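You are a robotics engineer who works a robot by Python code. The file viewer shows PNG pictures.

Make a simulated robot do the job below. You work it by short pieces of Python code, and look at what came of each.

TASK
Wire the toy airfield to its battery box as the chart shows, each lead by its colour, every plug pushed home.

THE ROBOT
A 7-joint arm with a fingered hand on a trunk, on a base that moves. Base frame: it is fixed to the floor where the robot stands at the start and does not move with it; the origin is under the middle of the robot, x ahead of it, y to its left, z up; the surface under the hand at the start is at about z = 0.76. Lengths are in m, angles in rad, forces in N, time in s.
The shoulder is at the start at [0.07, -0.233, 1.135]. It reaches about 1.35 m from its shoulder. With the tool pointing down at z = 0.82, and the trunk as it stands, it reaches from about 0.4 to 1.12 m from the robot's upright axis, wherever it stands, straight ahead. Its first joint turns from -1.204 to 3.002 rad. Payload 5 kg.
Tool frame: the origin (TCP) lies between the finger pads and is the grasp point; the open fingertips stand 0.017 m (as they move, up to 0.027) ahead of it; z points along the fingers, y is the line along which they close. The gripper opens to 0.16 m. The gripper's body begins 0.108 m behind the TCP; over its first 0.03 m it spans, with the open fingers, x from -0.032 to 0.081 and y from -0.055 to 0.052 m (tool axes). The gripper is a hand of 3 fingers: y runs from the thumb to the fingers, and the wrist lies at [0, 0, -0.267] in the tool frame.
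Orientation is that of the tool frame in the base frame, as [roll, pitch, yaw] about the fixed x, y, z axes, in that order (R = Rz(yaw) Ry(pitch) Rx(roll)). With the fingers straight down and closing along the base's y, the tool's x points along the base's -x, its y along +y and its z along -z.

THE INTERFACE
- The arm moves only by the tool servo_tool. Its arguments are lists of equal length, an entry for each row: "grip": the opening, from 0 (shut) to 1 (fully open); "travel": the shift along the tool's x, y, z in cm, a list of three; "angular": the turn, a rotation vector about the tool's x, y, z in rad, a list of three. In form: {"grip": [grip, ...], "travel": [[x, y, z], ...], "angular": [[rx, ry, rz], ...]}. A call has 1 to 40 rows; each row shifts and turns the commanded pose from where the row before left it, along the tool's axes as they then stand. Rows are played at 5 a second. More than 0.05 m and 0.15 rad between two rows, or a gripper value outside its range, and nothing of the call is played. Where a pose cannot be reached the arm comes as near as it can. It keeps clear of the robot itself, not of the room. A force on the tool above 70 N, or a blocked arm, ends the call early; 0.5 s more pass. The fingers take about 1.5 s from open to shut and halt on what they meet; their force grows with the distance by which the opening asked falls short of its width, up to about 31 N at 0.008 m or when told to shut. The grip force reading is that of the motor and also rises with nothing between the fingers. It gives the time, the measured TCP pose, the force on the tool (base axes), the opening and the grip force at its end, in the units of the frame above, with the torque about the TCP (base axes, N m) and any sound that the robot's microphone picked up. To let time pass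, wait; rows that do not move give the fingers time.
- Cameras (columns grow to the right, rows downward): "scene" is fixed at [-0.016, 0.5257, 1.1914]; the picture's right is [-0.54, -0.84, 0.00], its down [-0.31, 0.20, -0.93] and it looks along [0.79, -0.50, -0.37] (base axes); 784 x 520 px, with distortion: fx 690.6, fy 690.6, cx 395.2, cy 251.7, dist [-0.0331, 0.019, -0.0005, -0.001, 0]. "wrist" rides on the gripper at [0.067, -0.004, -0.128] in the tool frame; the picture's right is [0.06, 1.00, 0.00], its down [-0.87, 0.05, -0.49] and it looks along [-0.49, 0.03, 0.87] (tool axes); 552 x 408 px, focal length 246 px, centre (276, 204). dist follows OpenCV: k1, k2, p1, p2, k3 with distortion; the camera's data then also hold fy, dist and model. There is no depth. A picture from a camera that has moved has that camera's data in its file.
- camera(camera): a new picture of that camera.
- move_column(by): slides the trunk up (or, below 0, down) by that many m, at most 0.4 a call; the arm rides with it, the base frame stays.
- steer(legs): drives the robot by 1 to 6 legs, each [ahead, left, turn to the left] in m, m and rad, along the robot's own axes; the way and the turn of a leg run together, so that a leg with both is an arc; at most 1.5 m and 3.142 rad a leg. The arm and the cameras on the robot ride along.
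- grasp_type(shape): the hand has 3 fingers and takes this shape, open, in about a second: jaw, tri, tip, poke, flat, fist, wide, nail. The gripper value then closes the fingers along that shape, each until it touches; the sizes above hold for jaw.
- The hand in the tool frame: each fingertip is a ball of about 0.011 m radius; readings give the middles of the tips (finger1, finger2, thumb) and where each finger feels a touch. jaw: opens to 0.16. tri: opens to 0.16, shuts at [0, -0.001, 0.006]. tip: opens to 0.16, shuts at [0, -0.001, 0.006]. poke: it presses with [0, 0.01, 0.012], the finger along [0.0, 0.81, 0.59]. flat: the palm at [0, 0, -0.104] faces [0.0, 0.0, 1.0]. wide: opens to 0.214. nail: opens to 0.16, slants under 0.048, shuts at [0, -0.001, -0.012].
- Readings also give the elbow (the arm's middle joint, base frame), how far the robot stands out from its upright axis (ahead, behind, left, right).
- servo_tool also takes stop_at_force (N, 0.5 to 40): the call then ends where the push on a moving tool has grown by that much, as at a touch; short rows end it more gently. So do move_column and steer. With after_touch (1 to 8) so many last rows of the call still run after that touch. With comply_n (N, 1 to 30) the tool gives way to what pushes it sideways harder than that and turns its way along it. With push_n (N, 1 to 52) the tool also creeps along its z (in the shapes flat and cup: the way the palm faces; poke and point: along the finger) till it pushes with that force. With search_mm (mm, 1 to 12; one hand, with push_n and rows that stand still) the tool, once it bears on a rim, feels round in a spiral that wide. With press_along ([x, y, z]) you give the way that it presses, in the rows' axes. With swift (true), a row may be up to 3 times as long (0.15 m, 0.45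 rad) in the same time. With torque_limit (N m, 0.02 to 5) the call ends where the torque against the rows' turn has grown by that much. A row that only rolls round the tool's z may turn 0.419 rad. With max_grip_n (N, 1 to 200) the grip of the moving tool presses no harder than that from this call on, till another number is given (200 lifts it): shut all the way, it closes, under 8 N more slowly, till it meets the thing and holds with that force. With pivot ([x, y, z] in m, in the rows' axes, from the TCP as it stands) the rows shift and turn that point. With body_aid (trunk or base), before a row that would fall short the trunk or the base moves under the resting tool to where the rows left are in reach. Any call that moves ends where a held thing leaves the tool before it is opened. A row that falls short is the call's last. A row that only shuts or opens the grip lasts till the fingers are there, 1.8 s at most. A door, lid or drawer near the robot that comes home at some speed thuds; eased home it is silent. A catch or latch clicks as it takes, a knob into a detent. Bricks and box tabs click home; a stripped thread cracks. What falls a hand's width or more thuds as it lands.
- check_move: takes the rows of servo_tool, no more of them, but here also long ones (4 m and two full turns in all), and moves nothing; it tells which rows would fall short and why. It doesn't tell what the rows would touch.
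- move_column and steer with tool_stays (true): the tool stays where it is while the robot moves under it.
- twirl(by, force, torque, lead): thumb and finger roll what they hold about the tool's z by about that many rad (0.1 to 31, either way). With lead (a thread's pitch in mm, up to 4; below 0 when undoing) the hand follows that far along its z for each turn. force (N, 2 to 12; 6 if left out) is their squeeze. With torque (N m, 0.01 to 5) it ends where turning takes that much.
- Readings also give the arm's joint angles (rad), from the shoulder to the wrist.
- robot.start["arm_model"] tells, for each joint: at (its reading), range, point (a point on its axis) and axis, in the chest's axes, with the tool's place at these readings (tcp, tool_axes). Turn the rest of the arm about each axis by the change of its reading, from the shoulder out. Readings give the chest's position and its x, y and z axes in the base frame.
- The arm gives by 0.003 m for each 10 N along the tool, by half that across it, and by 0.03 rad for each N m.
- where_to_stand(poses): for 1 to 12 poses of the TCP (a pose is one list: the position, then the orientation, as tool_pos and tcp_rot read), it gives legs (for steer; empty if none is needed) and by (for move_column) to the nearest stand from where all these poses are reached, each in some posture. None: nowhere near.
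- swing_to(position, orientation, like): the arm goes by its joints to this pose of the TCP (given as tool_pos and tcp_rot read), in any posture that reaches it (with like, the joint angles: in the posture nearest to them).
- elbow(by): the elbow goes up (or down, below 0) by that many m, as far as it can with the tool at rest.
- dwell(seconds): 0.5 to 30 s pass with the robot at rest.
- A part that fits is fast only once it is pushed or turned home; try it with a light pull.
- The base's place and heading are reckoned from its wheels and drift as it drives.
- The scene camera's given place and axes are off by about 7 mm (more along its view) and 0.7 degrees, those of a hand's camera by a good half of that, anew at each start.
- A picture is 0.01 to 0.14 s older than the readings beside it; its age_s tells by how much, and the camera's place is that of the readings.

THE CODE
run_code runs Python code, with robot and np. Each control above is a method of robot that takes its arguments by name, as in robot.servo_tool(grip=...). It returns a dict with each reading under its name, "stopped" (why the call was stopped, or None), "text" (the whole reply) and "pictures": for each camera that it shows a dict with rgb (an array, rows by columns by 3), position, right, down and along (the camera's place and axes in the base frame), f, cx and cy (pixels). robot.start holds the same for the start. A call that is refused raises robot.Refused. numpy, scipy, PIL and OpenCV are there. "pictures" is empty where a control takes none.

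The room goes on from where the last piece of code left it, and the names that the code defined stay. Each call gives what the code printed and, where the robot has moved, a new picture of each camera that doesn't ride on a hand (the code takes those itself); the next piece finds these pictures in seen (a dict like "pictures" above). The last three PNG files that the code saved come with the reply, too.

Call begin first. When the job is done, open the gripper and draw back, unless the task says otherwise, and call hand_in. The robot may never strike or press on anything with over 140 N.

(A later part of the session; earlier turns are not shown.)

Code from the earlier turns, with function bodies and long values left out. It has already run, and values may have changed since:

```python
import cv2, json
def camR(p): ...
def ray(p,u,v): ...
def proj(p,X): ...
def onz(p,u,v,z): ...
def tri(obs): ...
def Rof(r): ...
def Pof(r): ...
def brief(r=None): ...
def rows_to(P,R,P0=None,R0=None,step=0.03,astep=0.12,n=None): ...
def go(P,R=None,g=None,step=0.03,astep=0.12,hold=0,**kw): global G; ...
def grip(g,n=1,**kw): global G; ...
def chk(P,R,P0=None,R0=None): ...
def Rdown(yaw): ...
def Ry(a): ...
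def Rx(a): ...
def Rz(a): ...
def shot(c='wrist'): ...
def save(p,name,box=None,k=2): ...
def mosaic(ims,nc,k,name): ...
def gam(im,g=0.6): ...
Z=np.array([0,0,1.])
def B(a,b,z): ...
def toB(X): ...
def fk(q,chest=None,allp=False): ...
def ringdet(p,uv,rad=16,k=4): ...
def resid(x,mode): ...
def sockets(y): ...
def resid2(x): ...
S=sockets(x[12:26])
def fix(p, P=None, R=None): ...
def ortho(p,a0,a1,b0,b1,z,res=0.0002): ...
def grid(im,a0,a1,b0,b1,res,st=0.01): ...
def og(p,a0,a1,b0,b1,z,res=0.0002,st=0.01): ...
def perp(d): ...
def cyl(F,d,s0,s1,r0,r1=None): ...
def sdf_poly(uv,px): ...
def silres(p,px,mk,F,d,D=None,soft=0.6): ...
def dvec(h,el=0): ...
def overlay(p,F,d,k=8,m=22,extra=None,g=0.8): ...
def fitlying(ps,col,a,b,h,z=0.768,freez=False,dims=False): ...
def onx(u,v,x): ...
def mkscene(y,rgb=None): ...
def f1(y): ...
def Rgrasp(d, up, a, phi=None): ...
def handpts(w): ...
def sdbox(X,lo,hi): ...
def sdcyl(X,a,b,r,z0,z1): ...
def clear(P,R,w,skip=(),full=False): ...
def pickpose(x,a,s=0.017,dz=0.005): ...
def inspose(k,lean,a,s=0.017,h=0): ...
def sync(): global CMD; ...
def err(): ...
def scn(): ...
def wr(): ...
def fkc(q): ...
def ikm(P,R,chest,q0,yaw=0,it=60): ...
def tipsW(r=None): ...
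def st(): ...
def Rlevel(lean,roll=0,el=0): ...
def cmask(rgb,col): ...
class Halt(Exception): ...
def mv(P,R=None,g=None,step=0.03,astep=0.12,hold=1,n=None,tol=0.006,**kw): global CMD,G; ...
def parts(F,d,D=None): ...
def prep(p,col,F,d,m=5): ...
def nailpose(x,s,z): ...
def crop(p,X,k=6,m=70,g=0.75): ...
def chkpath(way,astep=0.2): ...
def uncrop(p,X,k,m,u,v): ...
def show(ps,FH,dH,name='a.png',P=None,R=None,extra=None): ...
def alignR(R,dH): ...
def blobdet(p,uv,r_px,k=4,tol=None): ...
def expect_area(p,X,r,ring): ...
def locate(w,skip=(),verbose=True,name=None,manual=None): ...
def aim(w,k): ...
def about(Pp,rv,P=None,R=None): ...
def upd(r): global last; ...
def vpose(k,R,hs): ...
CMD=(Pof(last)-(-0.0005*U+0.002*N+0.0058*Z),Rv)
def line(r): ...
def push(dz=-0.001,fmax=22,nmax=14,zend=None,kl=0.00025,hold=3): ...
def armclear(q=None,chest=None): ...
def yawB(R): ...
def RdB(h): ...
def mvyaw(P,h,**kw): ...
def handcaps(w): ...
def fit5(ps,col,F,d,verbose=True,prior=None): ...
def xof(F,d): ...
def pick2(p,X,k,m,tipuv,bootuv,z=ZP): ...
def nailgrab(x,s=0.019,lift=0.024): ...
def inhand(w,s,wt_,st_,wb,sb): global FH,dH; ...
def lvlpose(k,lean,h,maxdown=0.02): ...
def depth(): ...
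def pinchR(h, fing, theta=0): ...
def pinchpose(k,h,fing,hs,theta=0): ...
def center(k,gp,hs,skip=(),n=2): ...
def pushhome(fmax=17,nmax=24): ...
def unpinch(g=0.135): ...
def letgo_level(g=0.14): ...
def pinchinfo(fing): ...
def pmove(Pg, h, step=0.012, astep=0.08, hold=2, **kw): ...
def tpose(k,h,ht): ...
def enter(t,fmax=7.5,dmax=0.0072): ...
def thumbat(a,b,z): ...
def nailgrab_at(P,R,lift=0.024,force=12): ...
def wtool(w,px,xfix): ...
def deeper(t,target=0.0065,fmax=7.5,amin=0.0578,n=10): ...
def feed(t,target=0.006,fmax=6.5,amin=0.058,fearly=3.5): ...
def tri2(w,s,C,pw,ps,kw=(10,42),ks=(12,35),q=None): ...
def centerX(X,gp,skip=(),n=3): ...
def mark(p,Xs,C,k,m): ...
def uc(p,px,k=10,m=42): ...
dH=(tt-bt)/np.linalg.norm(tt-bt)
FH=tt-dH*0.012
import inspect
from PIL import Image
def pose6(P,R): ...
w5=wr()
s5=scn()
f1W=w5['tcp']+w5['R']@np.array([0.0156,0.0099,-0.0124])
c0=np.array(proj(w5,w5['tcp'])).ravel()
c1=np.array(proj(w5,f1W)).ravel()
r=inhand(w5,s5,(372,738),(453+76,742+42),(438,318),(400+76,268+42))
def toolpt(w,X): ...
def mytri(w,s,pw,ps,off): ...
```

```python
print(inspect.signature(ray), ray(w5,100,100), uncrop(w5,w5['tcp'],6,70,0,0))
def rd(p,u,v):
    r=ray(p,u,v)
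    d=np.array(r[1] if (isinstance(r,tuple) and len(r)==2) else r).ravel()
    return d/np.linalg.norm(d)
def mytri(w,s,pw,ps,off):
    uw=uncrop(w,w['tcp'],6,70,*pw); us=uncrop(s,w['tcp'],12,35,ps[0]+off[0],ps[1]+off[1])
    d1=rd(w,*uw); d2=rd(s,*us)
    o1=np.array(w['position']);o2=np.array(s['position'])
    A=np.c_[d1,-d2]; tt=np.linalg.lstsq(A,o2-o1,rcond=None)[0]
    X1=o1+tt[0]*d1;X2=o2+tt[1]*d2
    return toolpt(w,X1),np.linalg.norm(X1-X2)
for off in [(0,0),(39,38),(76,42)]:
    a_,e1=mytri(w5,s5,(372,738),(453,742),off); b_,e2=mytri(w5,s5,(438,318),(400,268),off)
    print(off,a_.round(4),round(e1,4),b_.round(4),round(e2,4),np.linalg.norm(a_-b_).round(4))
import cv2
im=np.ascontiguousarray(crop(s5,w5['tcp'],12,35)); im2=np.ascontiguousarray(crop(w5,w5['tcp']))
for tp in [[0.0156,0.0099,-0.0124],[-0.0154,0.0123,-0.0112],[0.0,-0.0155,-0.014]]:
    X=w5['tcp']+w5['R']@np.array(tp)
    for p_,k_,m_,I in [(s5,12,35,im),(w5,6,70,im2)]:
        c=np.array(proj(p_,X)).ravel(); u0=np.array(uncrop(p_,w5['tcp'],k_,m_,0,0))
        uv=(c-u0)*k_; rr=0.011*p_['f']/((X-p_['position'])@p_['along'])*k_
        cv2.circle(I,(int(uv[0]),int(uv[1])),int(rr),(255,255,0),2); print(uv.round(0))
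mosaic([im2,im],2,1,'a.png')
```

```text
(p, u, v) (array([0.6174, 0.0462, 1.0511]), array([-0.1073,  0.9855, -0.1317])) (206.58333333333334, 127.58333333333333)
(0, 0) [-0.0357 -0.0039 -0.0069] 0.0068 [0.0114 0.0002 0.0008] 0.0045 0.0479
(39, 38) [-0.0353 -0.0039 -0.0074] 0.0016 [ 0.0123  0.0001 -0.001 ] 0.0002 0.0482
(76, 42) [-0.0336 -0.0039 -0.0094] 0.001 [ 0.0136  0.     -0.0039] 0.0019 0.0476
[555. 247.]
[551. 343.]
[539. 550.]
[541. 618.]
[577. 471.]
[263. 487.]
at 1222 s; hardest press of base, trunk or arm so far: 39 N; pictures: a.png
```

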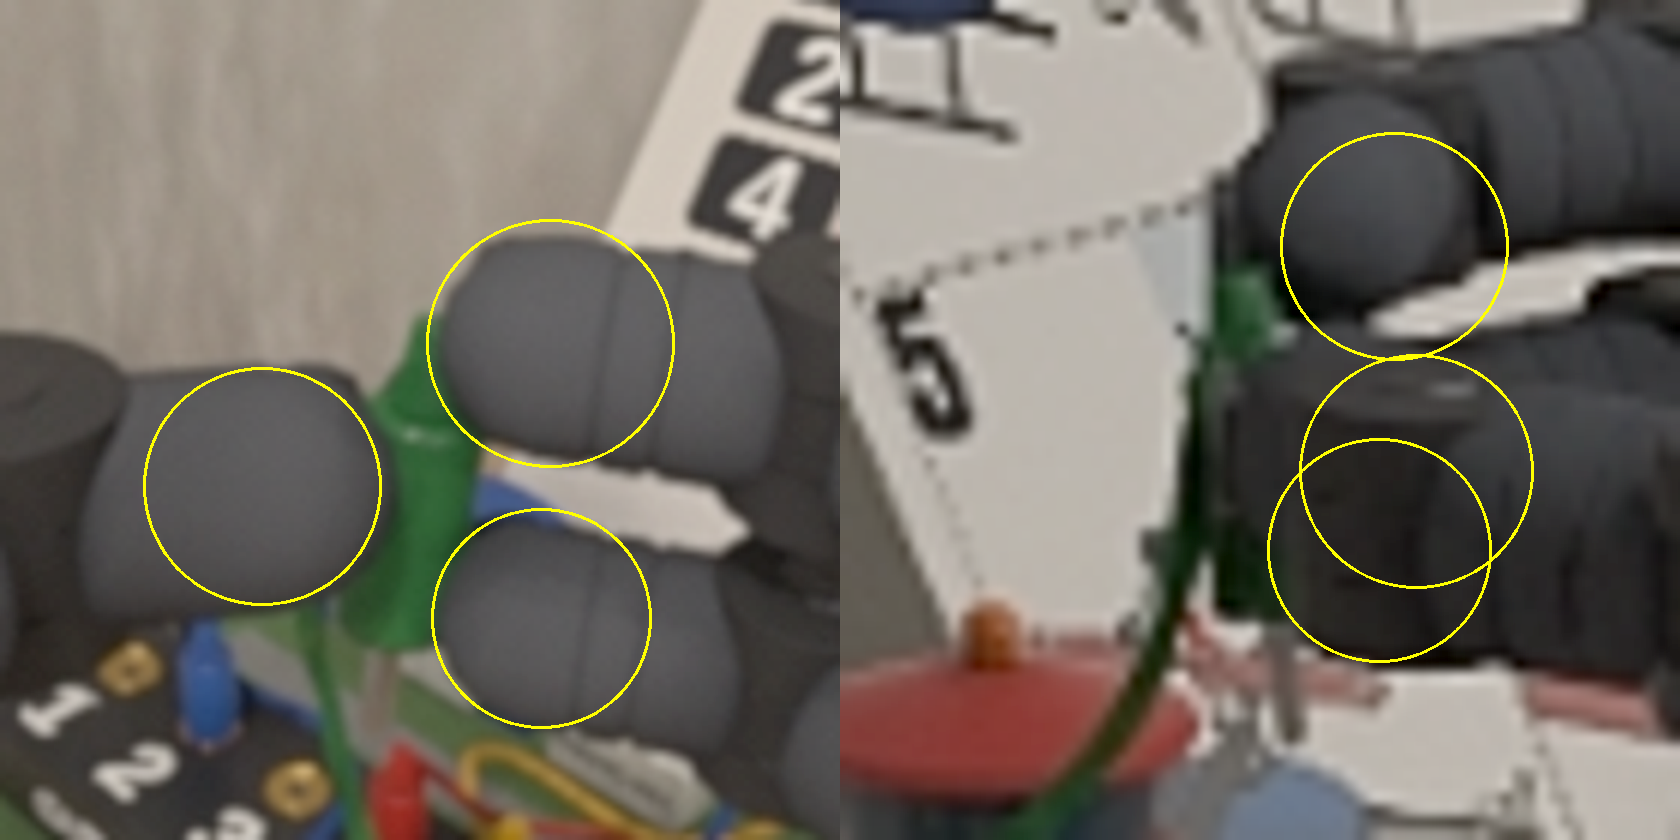

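```python
inhand(w5,s5,(372,738),(453+52,742+43),(438,318),(400+52,268+43))
for ln in [-104,-108,-112,-116]:
  for md in [0.03,0.06,0.09]:
    out=lvlpose('1',ln,-0.0065,maxdown=md)
    P1,R1=out[0],out[1]
    print(ln,md,toB(P1).round(4),'tilt',(R1@dH).round(3),clear(P1,R1,0.004))
for ln in [-104,-108,-112,-116]:
    P1,R1=lvlpose('1',ln,-0.0065,maxdown=0.05)[:2]
    way=[(B(.08,-.04,.94),Rlevel(np.radians(-80))),(P1+Z*0.06,R1),(P1,R1)]
    print(ln); print(chkpath(way))
```

```text
[-0.0347 -0.0039 -0.0078] [0.0002 0.0002] [ 0.0121 -0.     -0.0021] [0.0006 0.0006] 0.047343672974973064
dH [-0.9895 -0.0808 -0.1195] FH [-0.0228 -0.0029 -0.0064]
-104 0.03 [0.0027 0.0065 0.8331] tilt [-0.089 -0.011 -0.996] {'plug2': (1.7, 3), 'bat': (7.0, 4), 'table': (20.8, 11), 'board': (37.0, 4)}
-104 0.06 [0.0024 0.0054 0.8332] tilt [-0.059 -0.007 -0.998] {'plug2': (2.3, 3), 'bat': (6.4, 4), 'table': (13.3, 11), 'board': (36.4, 4)}
-104 0.09 [0.0021 0.0043 0.8334] tilt [-0.029 -0.004 -1.   ] {'plug2': (2.9, 3), 'bat': (5.7, 4), 'table': (5.8, 11), 'board': (35.3, 4)}
-108 0.03 [0.0031 0.0063 0.8331] tilt [-0.089 -0.004 -0.996] {'plug2': (3.5, 3), 'bat': (7.0, 4), 'table': (22.3, 11), 'board': (37.0, 4)}
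-108 0.06 [0.0027 0.0052 0.8332] tilt [-0.059 -0.003 -0.998] {'plug2': (4.1, 3), 'bat': (6.4, 4), 'table': (16.0, 11), 'board': (36.4, 4)}
-108 0.09 [0.0024 0.0041 0.8334] tilt [-0.029 -0.001 -1.   ] {'plug2': (4.7, 3), 'bat': (5.7, 4), 'table': (9.3, 11), 'board': (35.4, 4)}
-112 0.03 [0.0035 0.006  0.8331] tilt [-0.089  0.002 -0.996] {'plug2': (5.1, 3), 'bat': (7.0, 4), 'table': (23.4, 11), 'board': (37.0, 4)}
-112 0.06 [0.0031 0.005  0.8332] tilt [-0.059  0.001 -0.998] {'plug2': (5.7, 3), 'bat': (6.5, 4), 'table': (18.3, 11), 'board': (36.4, 4)}
-112 0.09 [0.0027 0.004  0.8334] tilt [-0.029  0.001 -1.   ] {'bat': (5.9, 4), 'plug2': (6.3, 3), 'table': (12.9, 11), 'board': (35.4, 4)}
-116 0.03 [0.0039 0.0058 0.8331] tilt [-0.089  0.008 -0.996] {'plug2': (6.7, 3), 'bat': (7.0, 4), 'table': (24.1, 11), 'board': (37.0, 4)}
-116 0.06 [0.0034 0.0048 0.8332] tilt [-0.059  0.005 -0.998] {'bat': (6.5, 4), 'plug2': (7.3, 3), 'table': (19.9, 11), 'board': (36.4, 4)}
-116 0.09 [0.003  0.0038 0.8334] tilt [-0.029  0.003 -1.   ] {'bat': (5.9, 4), 'plug2': (7.9, 3), 'table': (15.3, 11), 'board': (35.6, 4)}
-104
(7, 'every row is in reach')
-108
(7, "would fall short: row 6, 7 (row 6: the arm would meet the robot's body; short by 0.016 m and 0.07 rad; the last pose is in reach with the trunk moved by -0.45 m; with body_aid the robot looks for a place from which the rows are in reach)")
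-112
(7, "would fall short: row 6, 7 (row 6: the arm would meet the robot's body; short by 0.023 m and 0.122 rad; the last pose is in reach with the trunk moved by -0.55 m; with body_aid the robot looks for a place from which the rows are in reach)")
-116
(8, "would fall short: row 6, 7, 8 (row 6: the arm would meet the robot's body; short by 0.005 m and 0.035 rad; no clear posture reaches the last pose from here; it does with the base -0.071 m ahead and -0.071 to the left and the trunk moved by -0.15; it does with the tool turned by [-0.017, 0.017, 0.262] rad about the base axes; with body_aid the robot looks for a place from which the rows are in reach)")
at 1222 s; hardest press of base, trunk or arm so far: 39 N; pictures: scene
```

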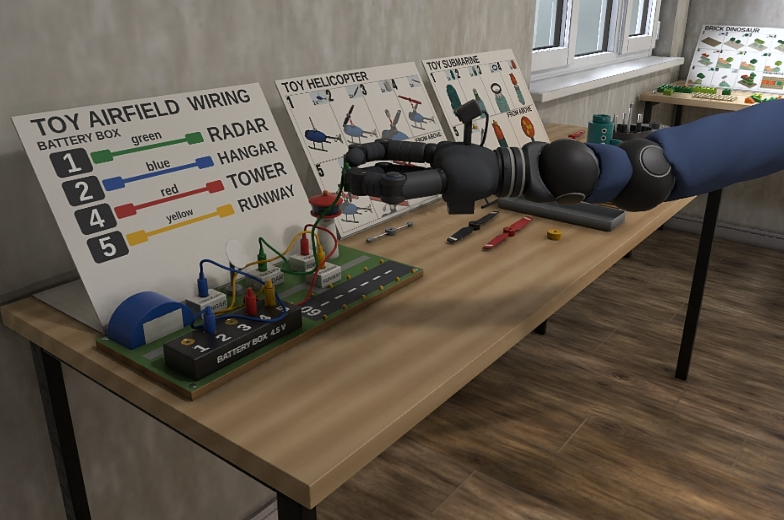

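```python
print(chkpath([(B(.17,-.04,1.05),Rlevel(np.radians(-55))),(B(.10,0.0,1.06),Rlevel(np.radians(-70)))]))
mv(B(.17,-.04,1.05),Rlevel(np.radians(-55)),step=0.015,hold=3)
w=wr(); s=scn()
Image.fromarray(s['rgb'][80:380,130:430]).resize((1200,1200),Image.LANCZOS).save('a.png')
Image.fromarray(w['rgb']).resize((1104,816),Image.LANCZOS).save('b.png')
st()
```

```text
(4, 'every row is in reach')
t 1223.4 pos [0.7305, 0.179, 1.0492] rot [-1.175, -1.565, -0.996] F [-0.4, 0.0, 0.0] T [-0.02, 0.03, -0.01] open 0.0032 gf 9.6 stop None
   tips [[0.0156, 0.0099, -0.0124], [-0.0154, 0.0123, -0.0112], [0.0001, -0.0151, -0.013]] q [0.925, 0.639, -1.499, 2.061, 0.295, -0.339, 2.496] {'mean force': [0.42, -0.41, 0.2], 'touch': [[0.0138, 0.0019, -0.0027], [-0.0147, 0.0037, -0.0094], [-0.0033, -0.0059, -0.0073]], "joints allow a turn about the tool's z of": [0.524, -5.76], 'hardest press of base, trunk or arm so far': '39 N'}
   tipsB [[0.1871, -0.0425, 1.0647], [0.1882, -0.0402, 1.0337], [0.1668, -0.0574, 1.0494]]
at 1223 s; hardest press of base, trunk or arm so far: 39 N; pictures: scene, a.png, b.png
```

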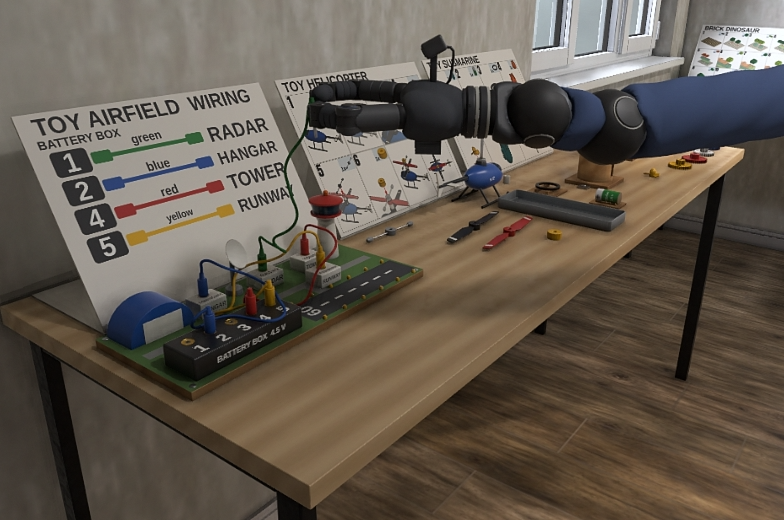

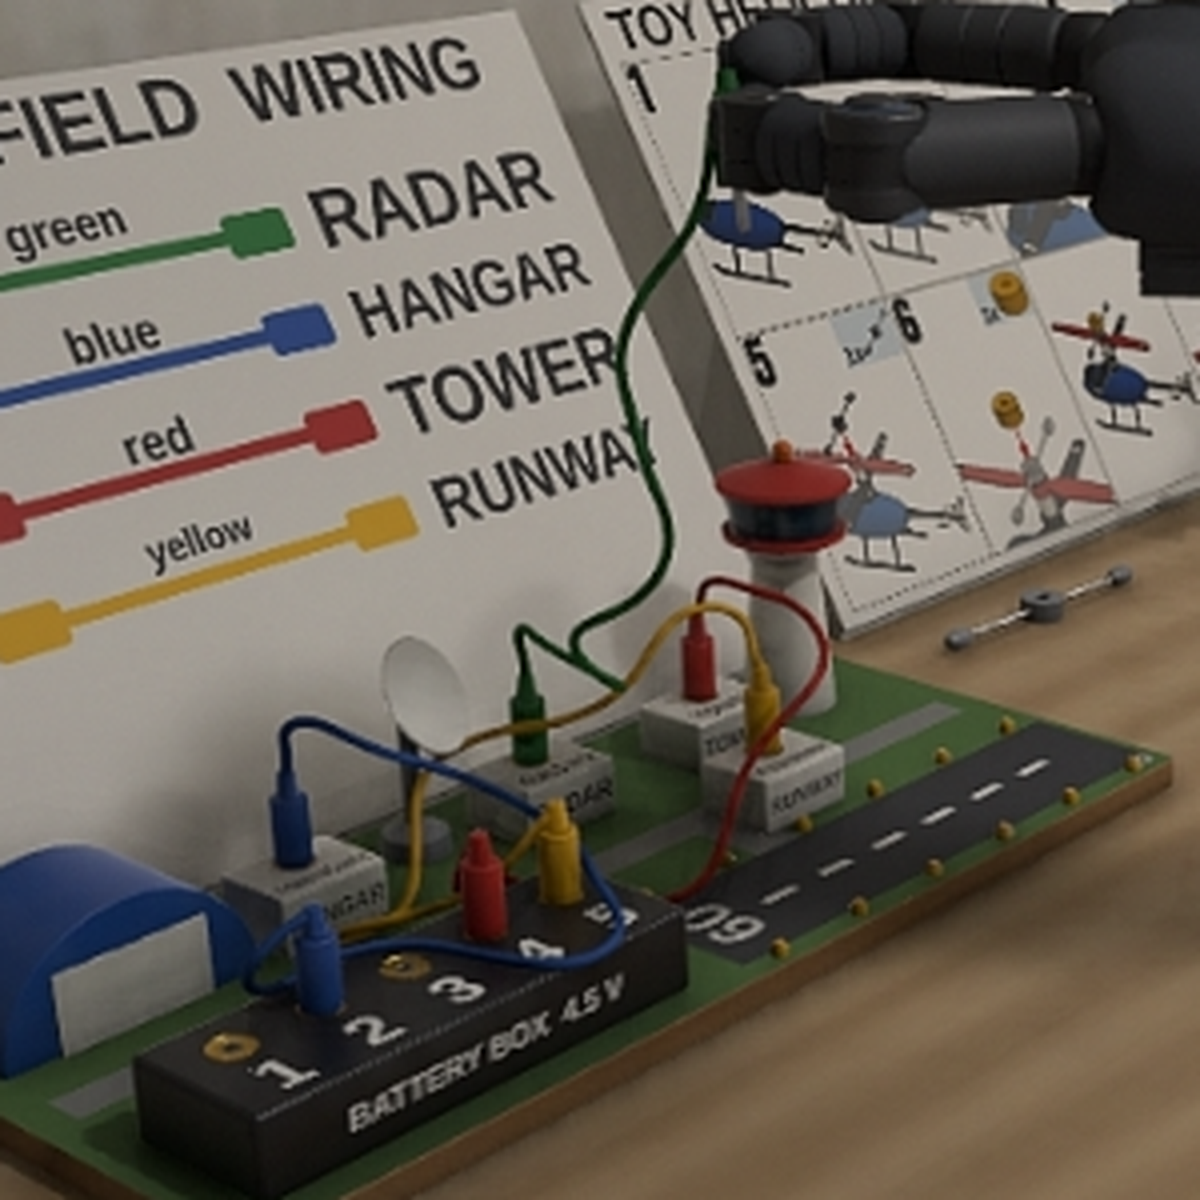

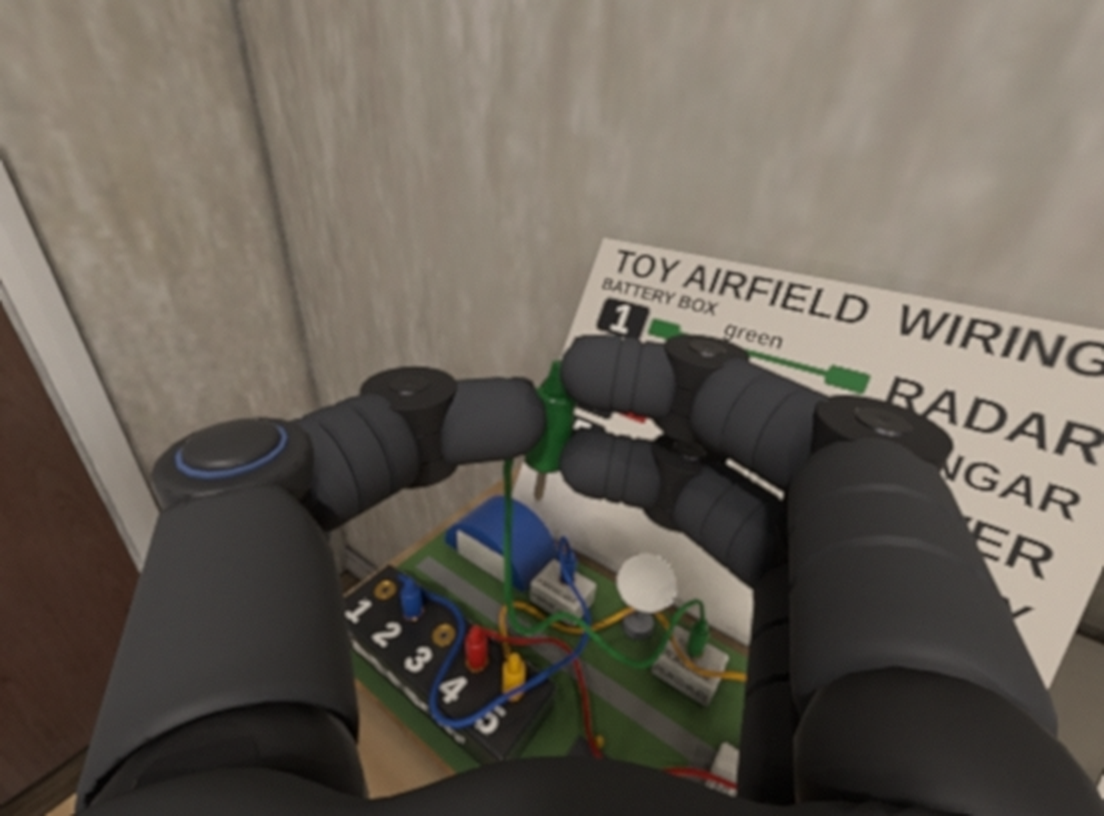

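```python
K='1'
mv(B(.10,0.0,1.03),Rlevel(np.radians(-70)),step=0.02,astep=0.08,hold=0 if False else 1)
mv(B(.035,0.005,.95),Rlevel(np.radians(-88)),step=0.02,astep=0.08,hold=1)
P1,R1=lvlpose('1',-100,0.05,maxdown=0.05)[:2]
mv(P1,R1,step=0.015,astep=0.06,hold=2)
st(); print(armclear())
for ln in [-104,-106,-108,-110]:
    P2,R2=lvlpose('1',ln,-0.0065,maxdown=0.05)[:2]
    print(ln,chkpath([(P2+Z*0.04,R2),(P2,R2)],astep=0.05))
w=wr(); s=scn()
Image.fromarray(w['rgb']).resize((1104,816),Image.LANCZOS).save('b.png')
```

```text
t 1228.5 pos [0.7129, 0.3535, 0.8895] rot [1.022, -1.486, 2.311] F [-0.1, -1.3, 0.1] T [0.01, 0.01, 0.03] open 0.0031 gf 10.2 stop None
   tips [[0.0156, 0.0099, -0.0124], [-0.0154, 0.0123, -0.0112], [0.0001, -0.0151, -0.013]] q [0.412, -0.106, -1.428, 1.487, 1.234, -0.351, 1.552] {'mean force': [0.34, 0.22, -0.6], 'touch': [[0.0124, 0.003, -0.0035], [-0.0152, 0.0038, -0.0076], [-0.0029, -0.0061, -0.007]], "joints allow a turn about the tool's z of": [0.175, -4.538], 'hardest press of base, trunk or arm so far': '39 N'}
   tipsB [[0.0087, -0.0072, 0.9052], [0.0137, -0.0054, 0.8745], [-0.0147, -0.003, 0.8879]]
([np.float64(0.1304), np.float64(0.1164), np.float64(0.1212)], array([-0.057, -0.345,  0.844]), array([-0.044, -0.259,  0.88 ]))
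-104 (3, 'every row is in reach')
-106 (4, 'every row is in reach')
-108 (4, "would fall short: row 2 (row 2: the arm would meet the robot's body; short by 0.005 m and 0.052 rad; the last pose is in reach with the trunk moved by -0.45 m; with body_aid the robot looks for a place from which the rows are in reach)")
-110 (5, "would fall short: row 2, 3, 4 (row 2: the arm would meet the robot's body; short by 0.004 m and 0.052 rad; the last pose is in reach with the trunk moved by -0.4 m; with body_aid the robot looks for a place from which the rows are in reach)")
at 1228 s; hardest press of base, trunk or arm so far: 39 N; pictures: scene, b.png
```

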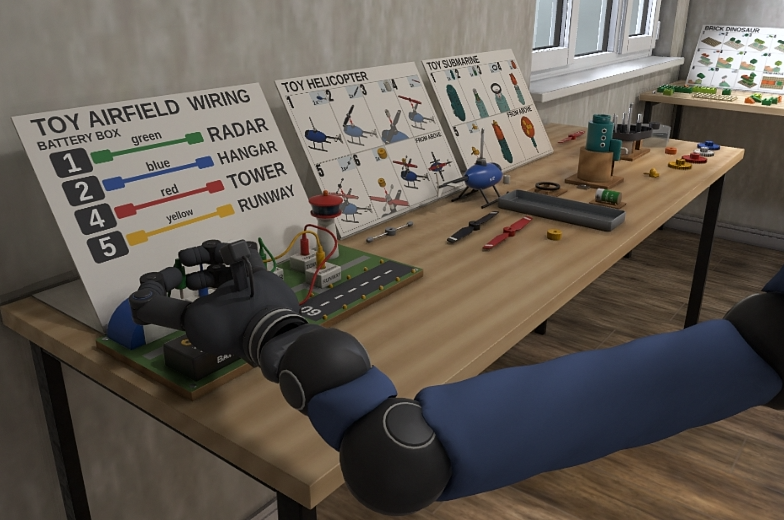

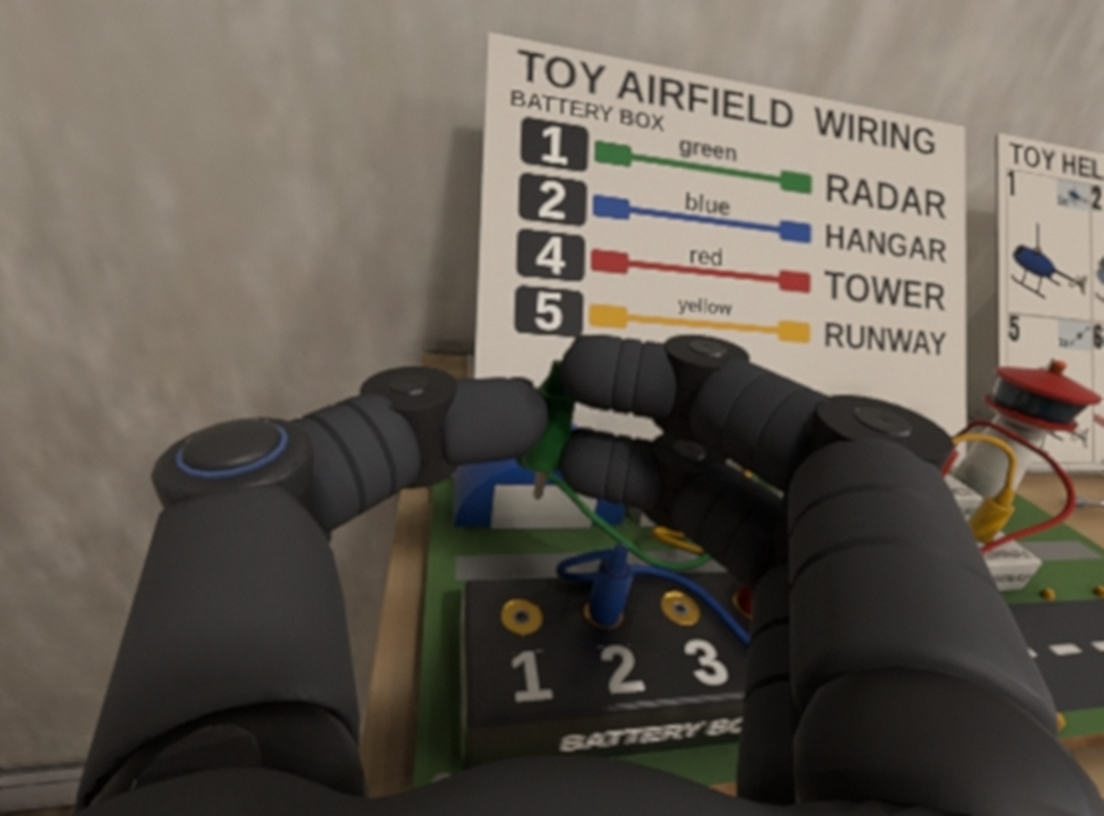

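```python
P1,R1=lvlpose('1',-105.5,0.016,maxdown=0.05)[:2]
Pm,Rm=lvlpose('1',-103,0.035,maxdown=0.05)[:2]
print(chkpath([(Pm,Rm),(P1,R1)],astep=0.03))
mv(Pm,Rm,step=0.008,astep=0.03,hold=1,stop_at_force=3)
mv(P1,R1,step=0.005,astep=0.02,hold=3,stop_at_force=3)
w=wr(); q=locate(w,skip=['2']); t=aim(q,K)
s=scn()
show([q,s],FH,dH)
st(); print(armclear())
```

```text
(4, 'every row is in reach')
   locate d(a,b,z)mm [-0.   0.1  0.7] rot [-0.0006 -0.0007  0.0008] [('1', 1.28, [-0.0, -0.1]), ('L10', np.float64(1.07), [0.2, -0.0]), ('L21', np.float64(1.21), [-0.1, 0.1]), ('L31', np.float64(0.85), [-0.2, 0.1]), ('L41', np.float64(0.86), [0.0, 0.0])]
   tip-socket (a,b,z) mm [-0.2  0.9 16.9] tilt [-0.024 -0.067]
t 1231.7 pos [0.7121, 0.352, 0.8561] rot [0.996, -1.48, 2.236] F [-0.4, -0.3, -0.8] T [-0.01, -0.01, 0.0] open 0.0031 gf 9.6 stop None
   tips [[0.0156, 0.0099, -0.0124], [-0.0154, 0.0123, -0.0112], [0.0001, -0.0151, -0.013]] q [0.487, -0.162, -1.569, 1.323, 1.428, -0.421, 1.635] {'mean force': [0.03, -0.05, 0.04], 'touch': [[0.0129, 0.0031, -0.0037], [-0.0147, 0.0042, -0.0083], [-0.0033, -0.0066, -0.0067]], "joints allow a turn about the tool's z of": [0.0, -4.538], 'hardest press of base, trunk or arm so far': '39 N'}
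   tipsB [[0.0083, -0.0091, 0.8718], [0.0136, -0.0078, 0.8411], [-0.0145, -0.0025, 0.8544]]
([np.float64(0.1046), np.float64(0.0822), np.float64(0.0871)], array([-0.086, -0.335,  0.803]), array([-0.069, -0.253,  0.846]))
at 1232 s; hardest press of base, trunk or arm so far: 39 N; pictures: scene, a.png
```

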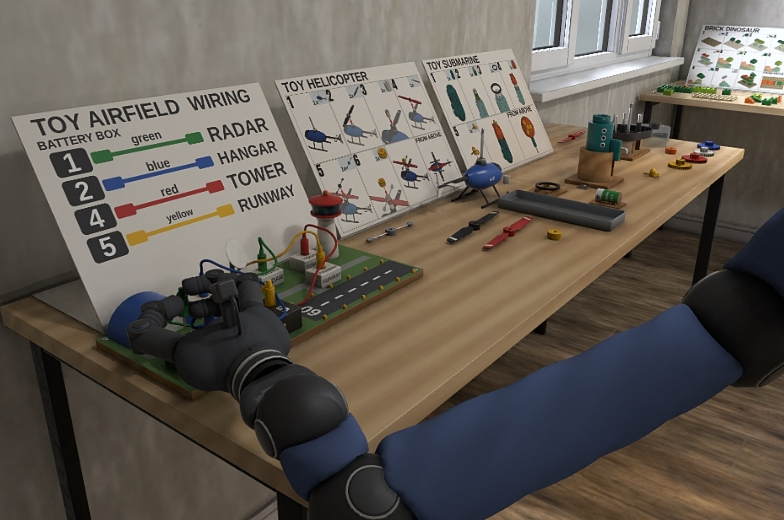

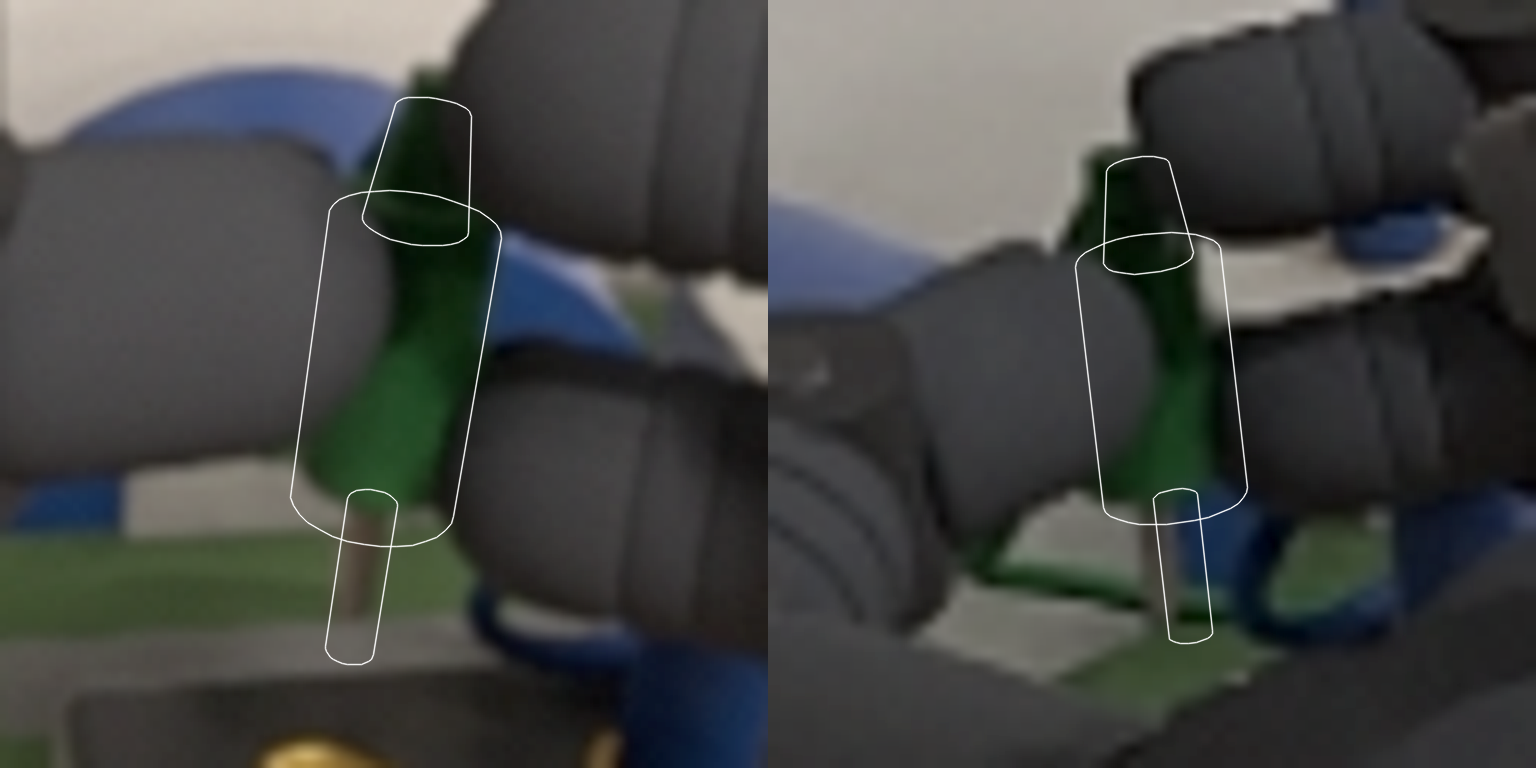

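```python
def rawcrop(p,u0,v0,k=12,n=70,g=0.6):
    a=p['rgb'][v0:v0+n,u0:u0+n].astype(float)/255
    a=(a**g*255).astype(np.uint8)
    return np.array(Image.fromarray(a).resize((n*k,n*k),Image.BICUBIC))
A=rawcrop(w5,240,180,10,80); Bb=rawcrop(w,240,180,10,80)
for I in (A,Bb):
    for y in range(0,800,50): cv2.line(I,(0,y),(15,y),(255,255,0),1)
Image.fromarray(np.hstack([A,Bb])).save('a.png')
```

```text
at 1232 s; hardest press of base, trunk or arm so far: 39 N; pictures: a.png
```

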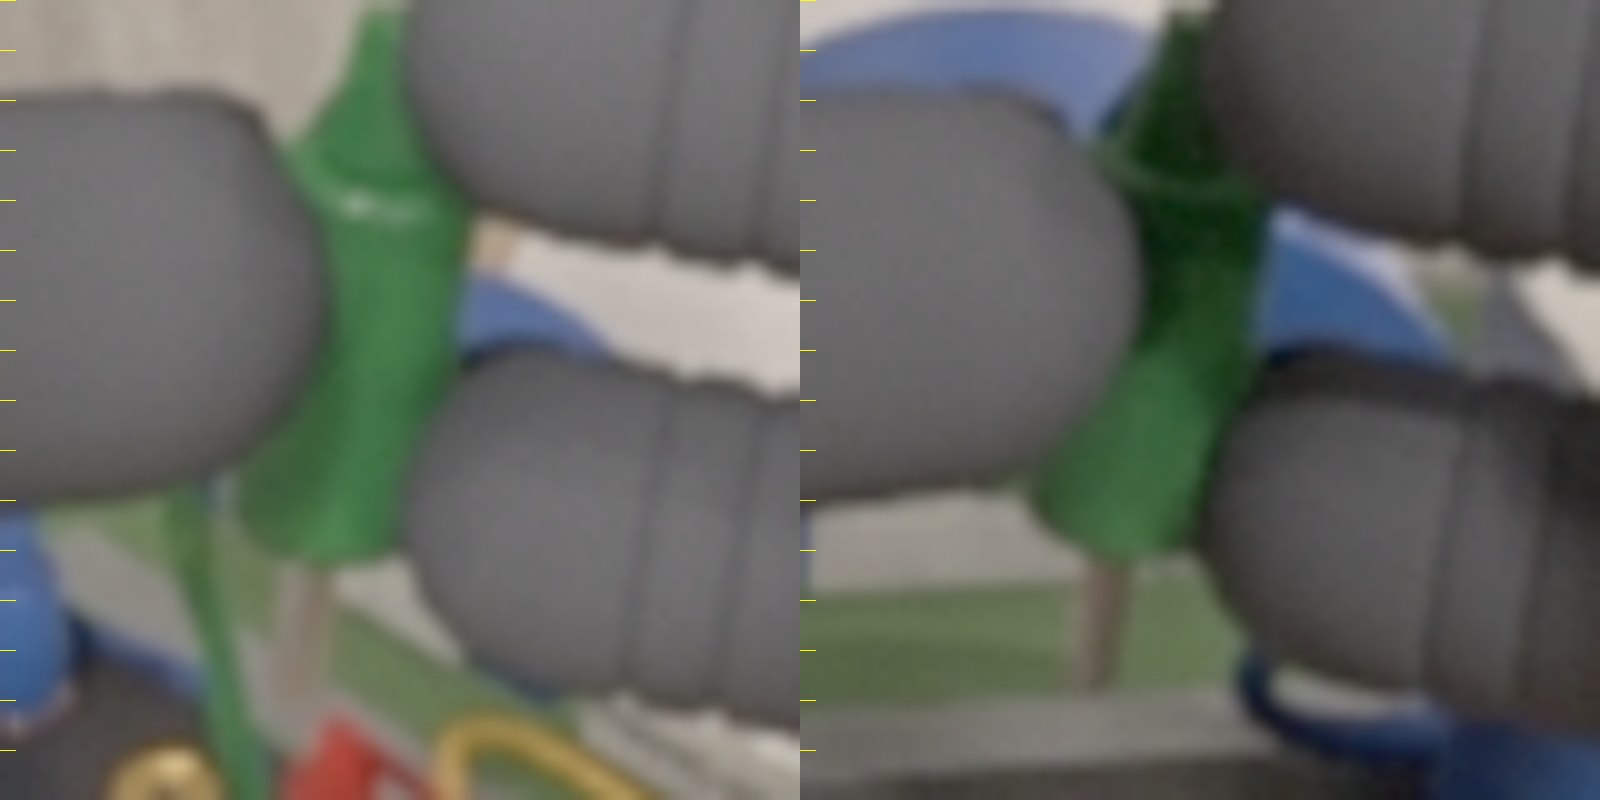

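```python
dH=np.array([-0.9925,-0.081,-0.09]); dH/=np.linalg.norm(dH)
tipH=np.array([-0.0328,-0.0038,-0.0059]); FH=tipH-0.012*dH
t=aim(q,K)
mv(CMD[0]-t+Z*0.005,step=0.003,hold=3,stop_at_force=3)
w=wr(); q=locate(w,skip=['2']); t=aim(q,K)
s=scn()
show([q,s],FH,dH)
st(); print(armclear())
```

```text
tip-socket (a,b,z) mm [ 0.2  2.7 18.9] tilt [-0.016 -0.038]
   locate d(a,b,z)mm [ 0.4 -0.4  1.3] rot [-0.0014 -0.0009  0.001 ] [('1', 1.19, [0.0, -0.1]), ('L10', np.float64(0.99), [0.3, 0.1]), ('L21', np.float64(1.01), [-0.4, 0.0]), ('L31', np.float64(0.79), [-0.0, 0.2]), ('L41', np.float64(0.88), [0.1, 0.0])]
   tip-socket (a,b,z) mm [-0.2 -0.7  6.3] tilt [-0.018 -0.038]
t 1233.5 pos [0.709, 0.3515, 0.8431] rot [1.001, -1.48, 2.234] F [-0.3, 0.7, 0.3] T [0.0, 0.03, 0.0] open 0.0031 gf 10.5 stop None
   tips [[0.0156, 0.0099, -0.0124], [-0.0154, 0.0123, -0.0112], [0.0001, -0.0151, -0.013]] q [0.473, -0.162, -1.569, 1.304, 1.421, -0.405, 1.655] {'mean force': [-0.11, 0.41, 0.26], 'touch': [[0.0124, 0.0029, -0.0033], [-0.0151, 0.0046, -0.0077], [-0.0028, -0.0064, -0.0069]], "joints allow a turn about the tool's z of": [0.0, -4.538], 'hardest press of base, trunk or arm so far': '39 N'}
   tipsB [[0.0077, -0.0122, 0.8588], [0.013, -0.0108, 0.8282], [-0.0151, -0.0057, 0.8414]]
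([np.float64(0.1044), np.float64(0.073), np.float64(0.0748)], array([-0.086, -0.34 ,  0.792]), array([-0.069, -0.256,  0.833]))
at 1234 s; hardest press of base, trunk or arm so far: 39 N; pictures: scene, a.png
```

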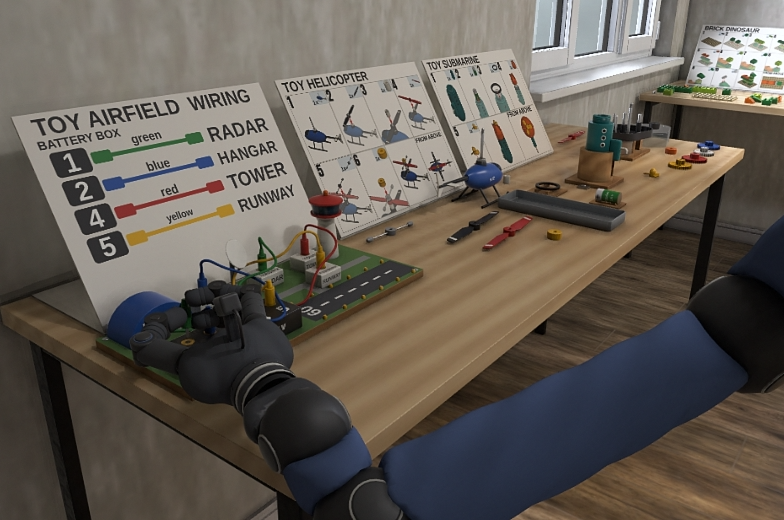

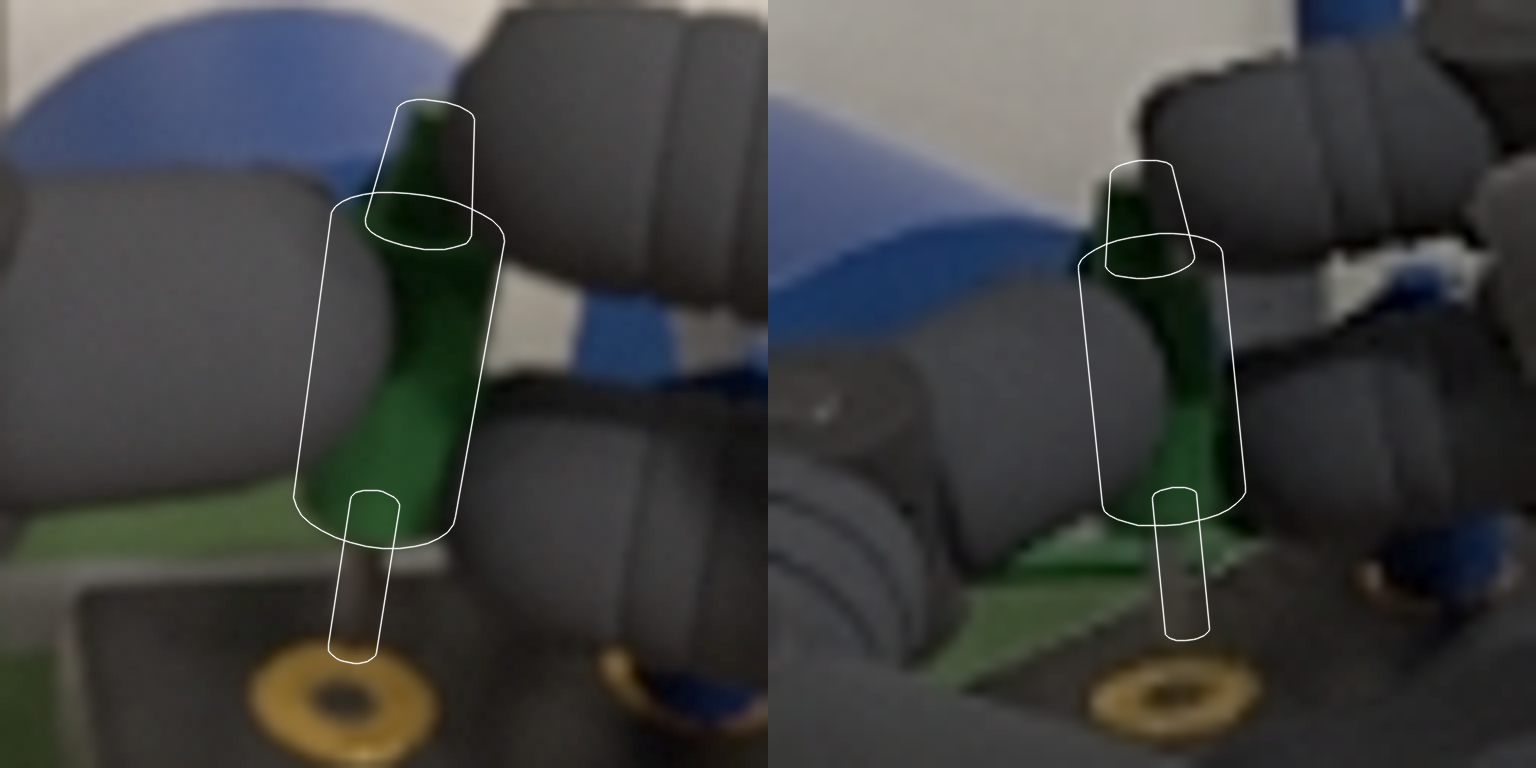

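```python
mv(CMD[0]-t+Z*0.0028,step=0.002,hold=3,stop_at_force=3)
w=wr(); q=locate(w,skip=['2']); t=aim(q,K)
if np.hypot(t[0],t[1])<0.0012:
    feed(t,0.0058,fmax=6.5)
w=wr(); s=scn()
show([w,s],FH,dH)
st(); print(armclear())
```

```text
locate d(a,b,z)mm [0.5 1.  0.3] rot [-0.0017 -0.0001  0.0015] [('1', 1.19, [0.1, -0.1]), ('L00', np.float64(0.69), [-1.3, 0.5]), ('L10', np.float64(1.04), [0.6, 0.0]), ('L21', np.float64(1.01), [-0.2, -0.0]), ('L31', np.float64(0.77), [-0.1, 0.1]), ('L41', np.float64(0.87), [0.2, -0.1])]
   tip-socket (a,b,z) mm [0.2 0.2 2.3] tilt [-0.017 -0.038]
   depth -1.3 F [-0.29, 0.08, -0.25] gf 9.9 arm 0.0689
   depth -0.3 F [-0.21, 0.31, 0.04] gf 9.9 arm 0.0687
   depth 0.7 F [-0.11, 0.03, -0.41] gf 10.1 arm 0.0669
   depth 0.8 F [0.01, 0.12, 2.19] gf 9.8 arm 0.0659
   depth 1.3 F [0.43, -0.19, 3.51] gf 10.1 arm 0.0659
t 1239.8 pos [0.7086, 0.3521, 0.8356] rot [1.0, -1.482, 2.236] F [0.2, -0.6, 4.0] T [-0.01, 0.04, 0.04] open 0.0029 gf 10.1 stop None
   tips [[0.0156, 0.0099, -0.0124], [-0.0154, 0.0123, -0.0112], [0.0001, -0.0151, -0.013]] q [0.492, -0.164, -1.604, 1.281, 1.44, -0.431, 1.682] {'mean force': [0.43, -0.19, 3.51], 'touch': [[0.0133, 0.0029, -0.0032], [-0.0156, 0.0034, -0.0084], [-0.0027, -0.0062, -0.006]], "joints allow a turn about the tool's z of": [0.175, -4.712], 'hardest press of base, trunk or arm so far': '39 N'}
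   tipsB [[0.007, -0.0123, 0.8513], [0.0123, -0.011, 0.8206], [-0.0158, -0.0059, 0.8339]]
([np.float64(0.1009), np.float64(0.0659), np.float64(0.0674)], array([-0.084, -0.339,  0.782]), array([-0.069, -0.256,  0.825]))
at 1240 s; hardest press of base, trunk or arm so far: 39 N; pictures: scene, a.png
```

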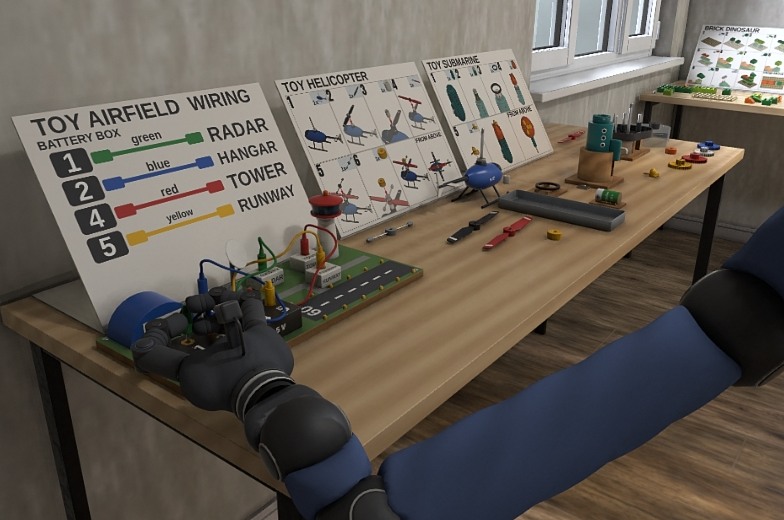

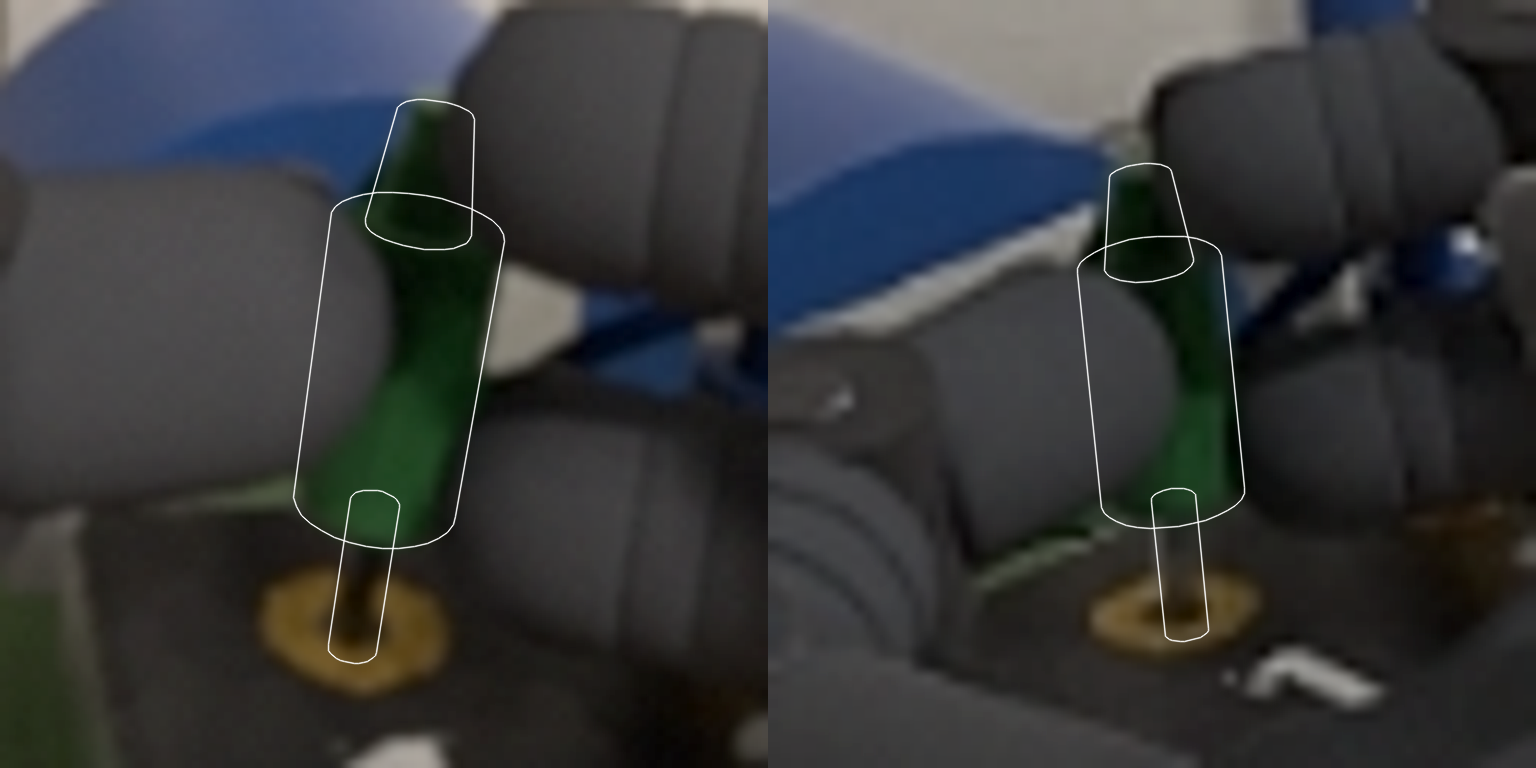

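```python
c=np.array(proj(w,S['1'])).ravel(); print(c)
A=rawcrop(w,int(c[0])-18,int(c[1])-22,22,36,g=0.55)
c=np.array(proj(s,S['1'])).ravel(); print(c)
Bb=rawcrop(s,int(c[0])-13,int(c[1])-14,36,22,g=0.55)
Image.fromarray(np.hstack([A,Bb])).save('a.png')
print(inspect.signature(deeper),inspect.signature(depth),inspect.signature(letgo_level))
```

```text
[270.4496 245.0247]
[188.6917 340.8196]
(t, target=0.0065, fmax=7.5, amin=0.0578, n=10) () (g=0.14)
at 1240 s; hardest press of base, trunk or arm so far: 39 N; pictures: a.png
```

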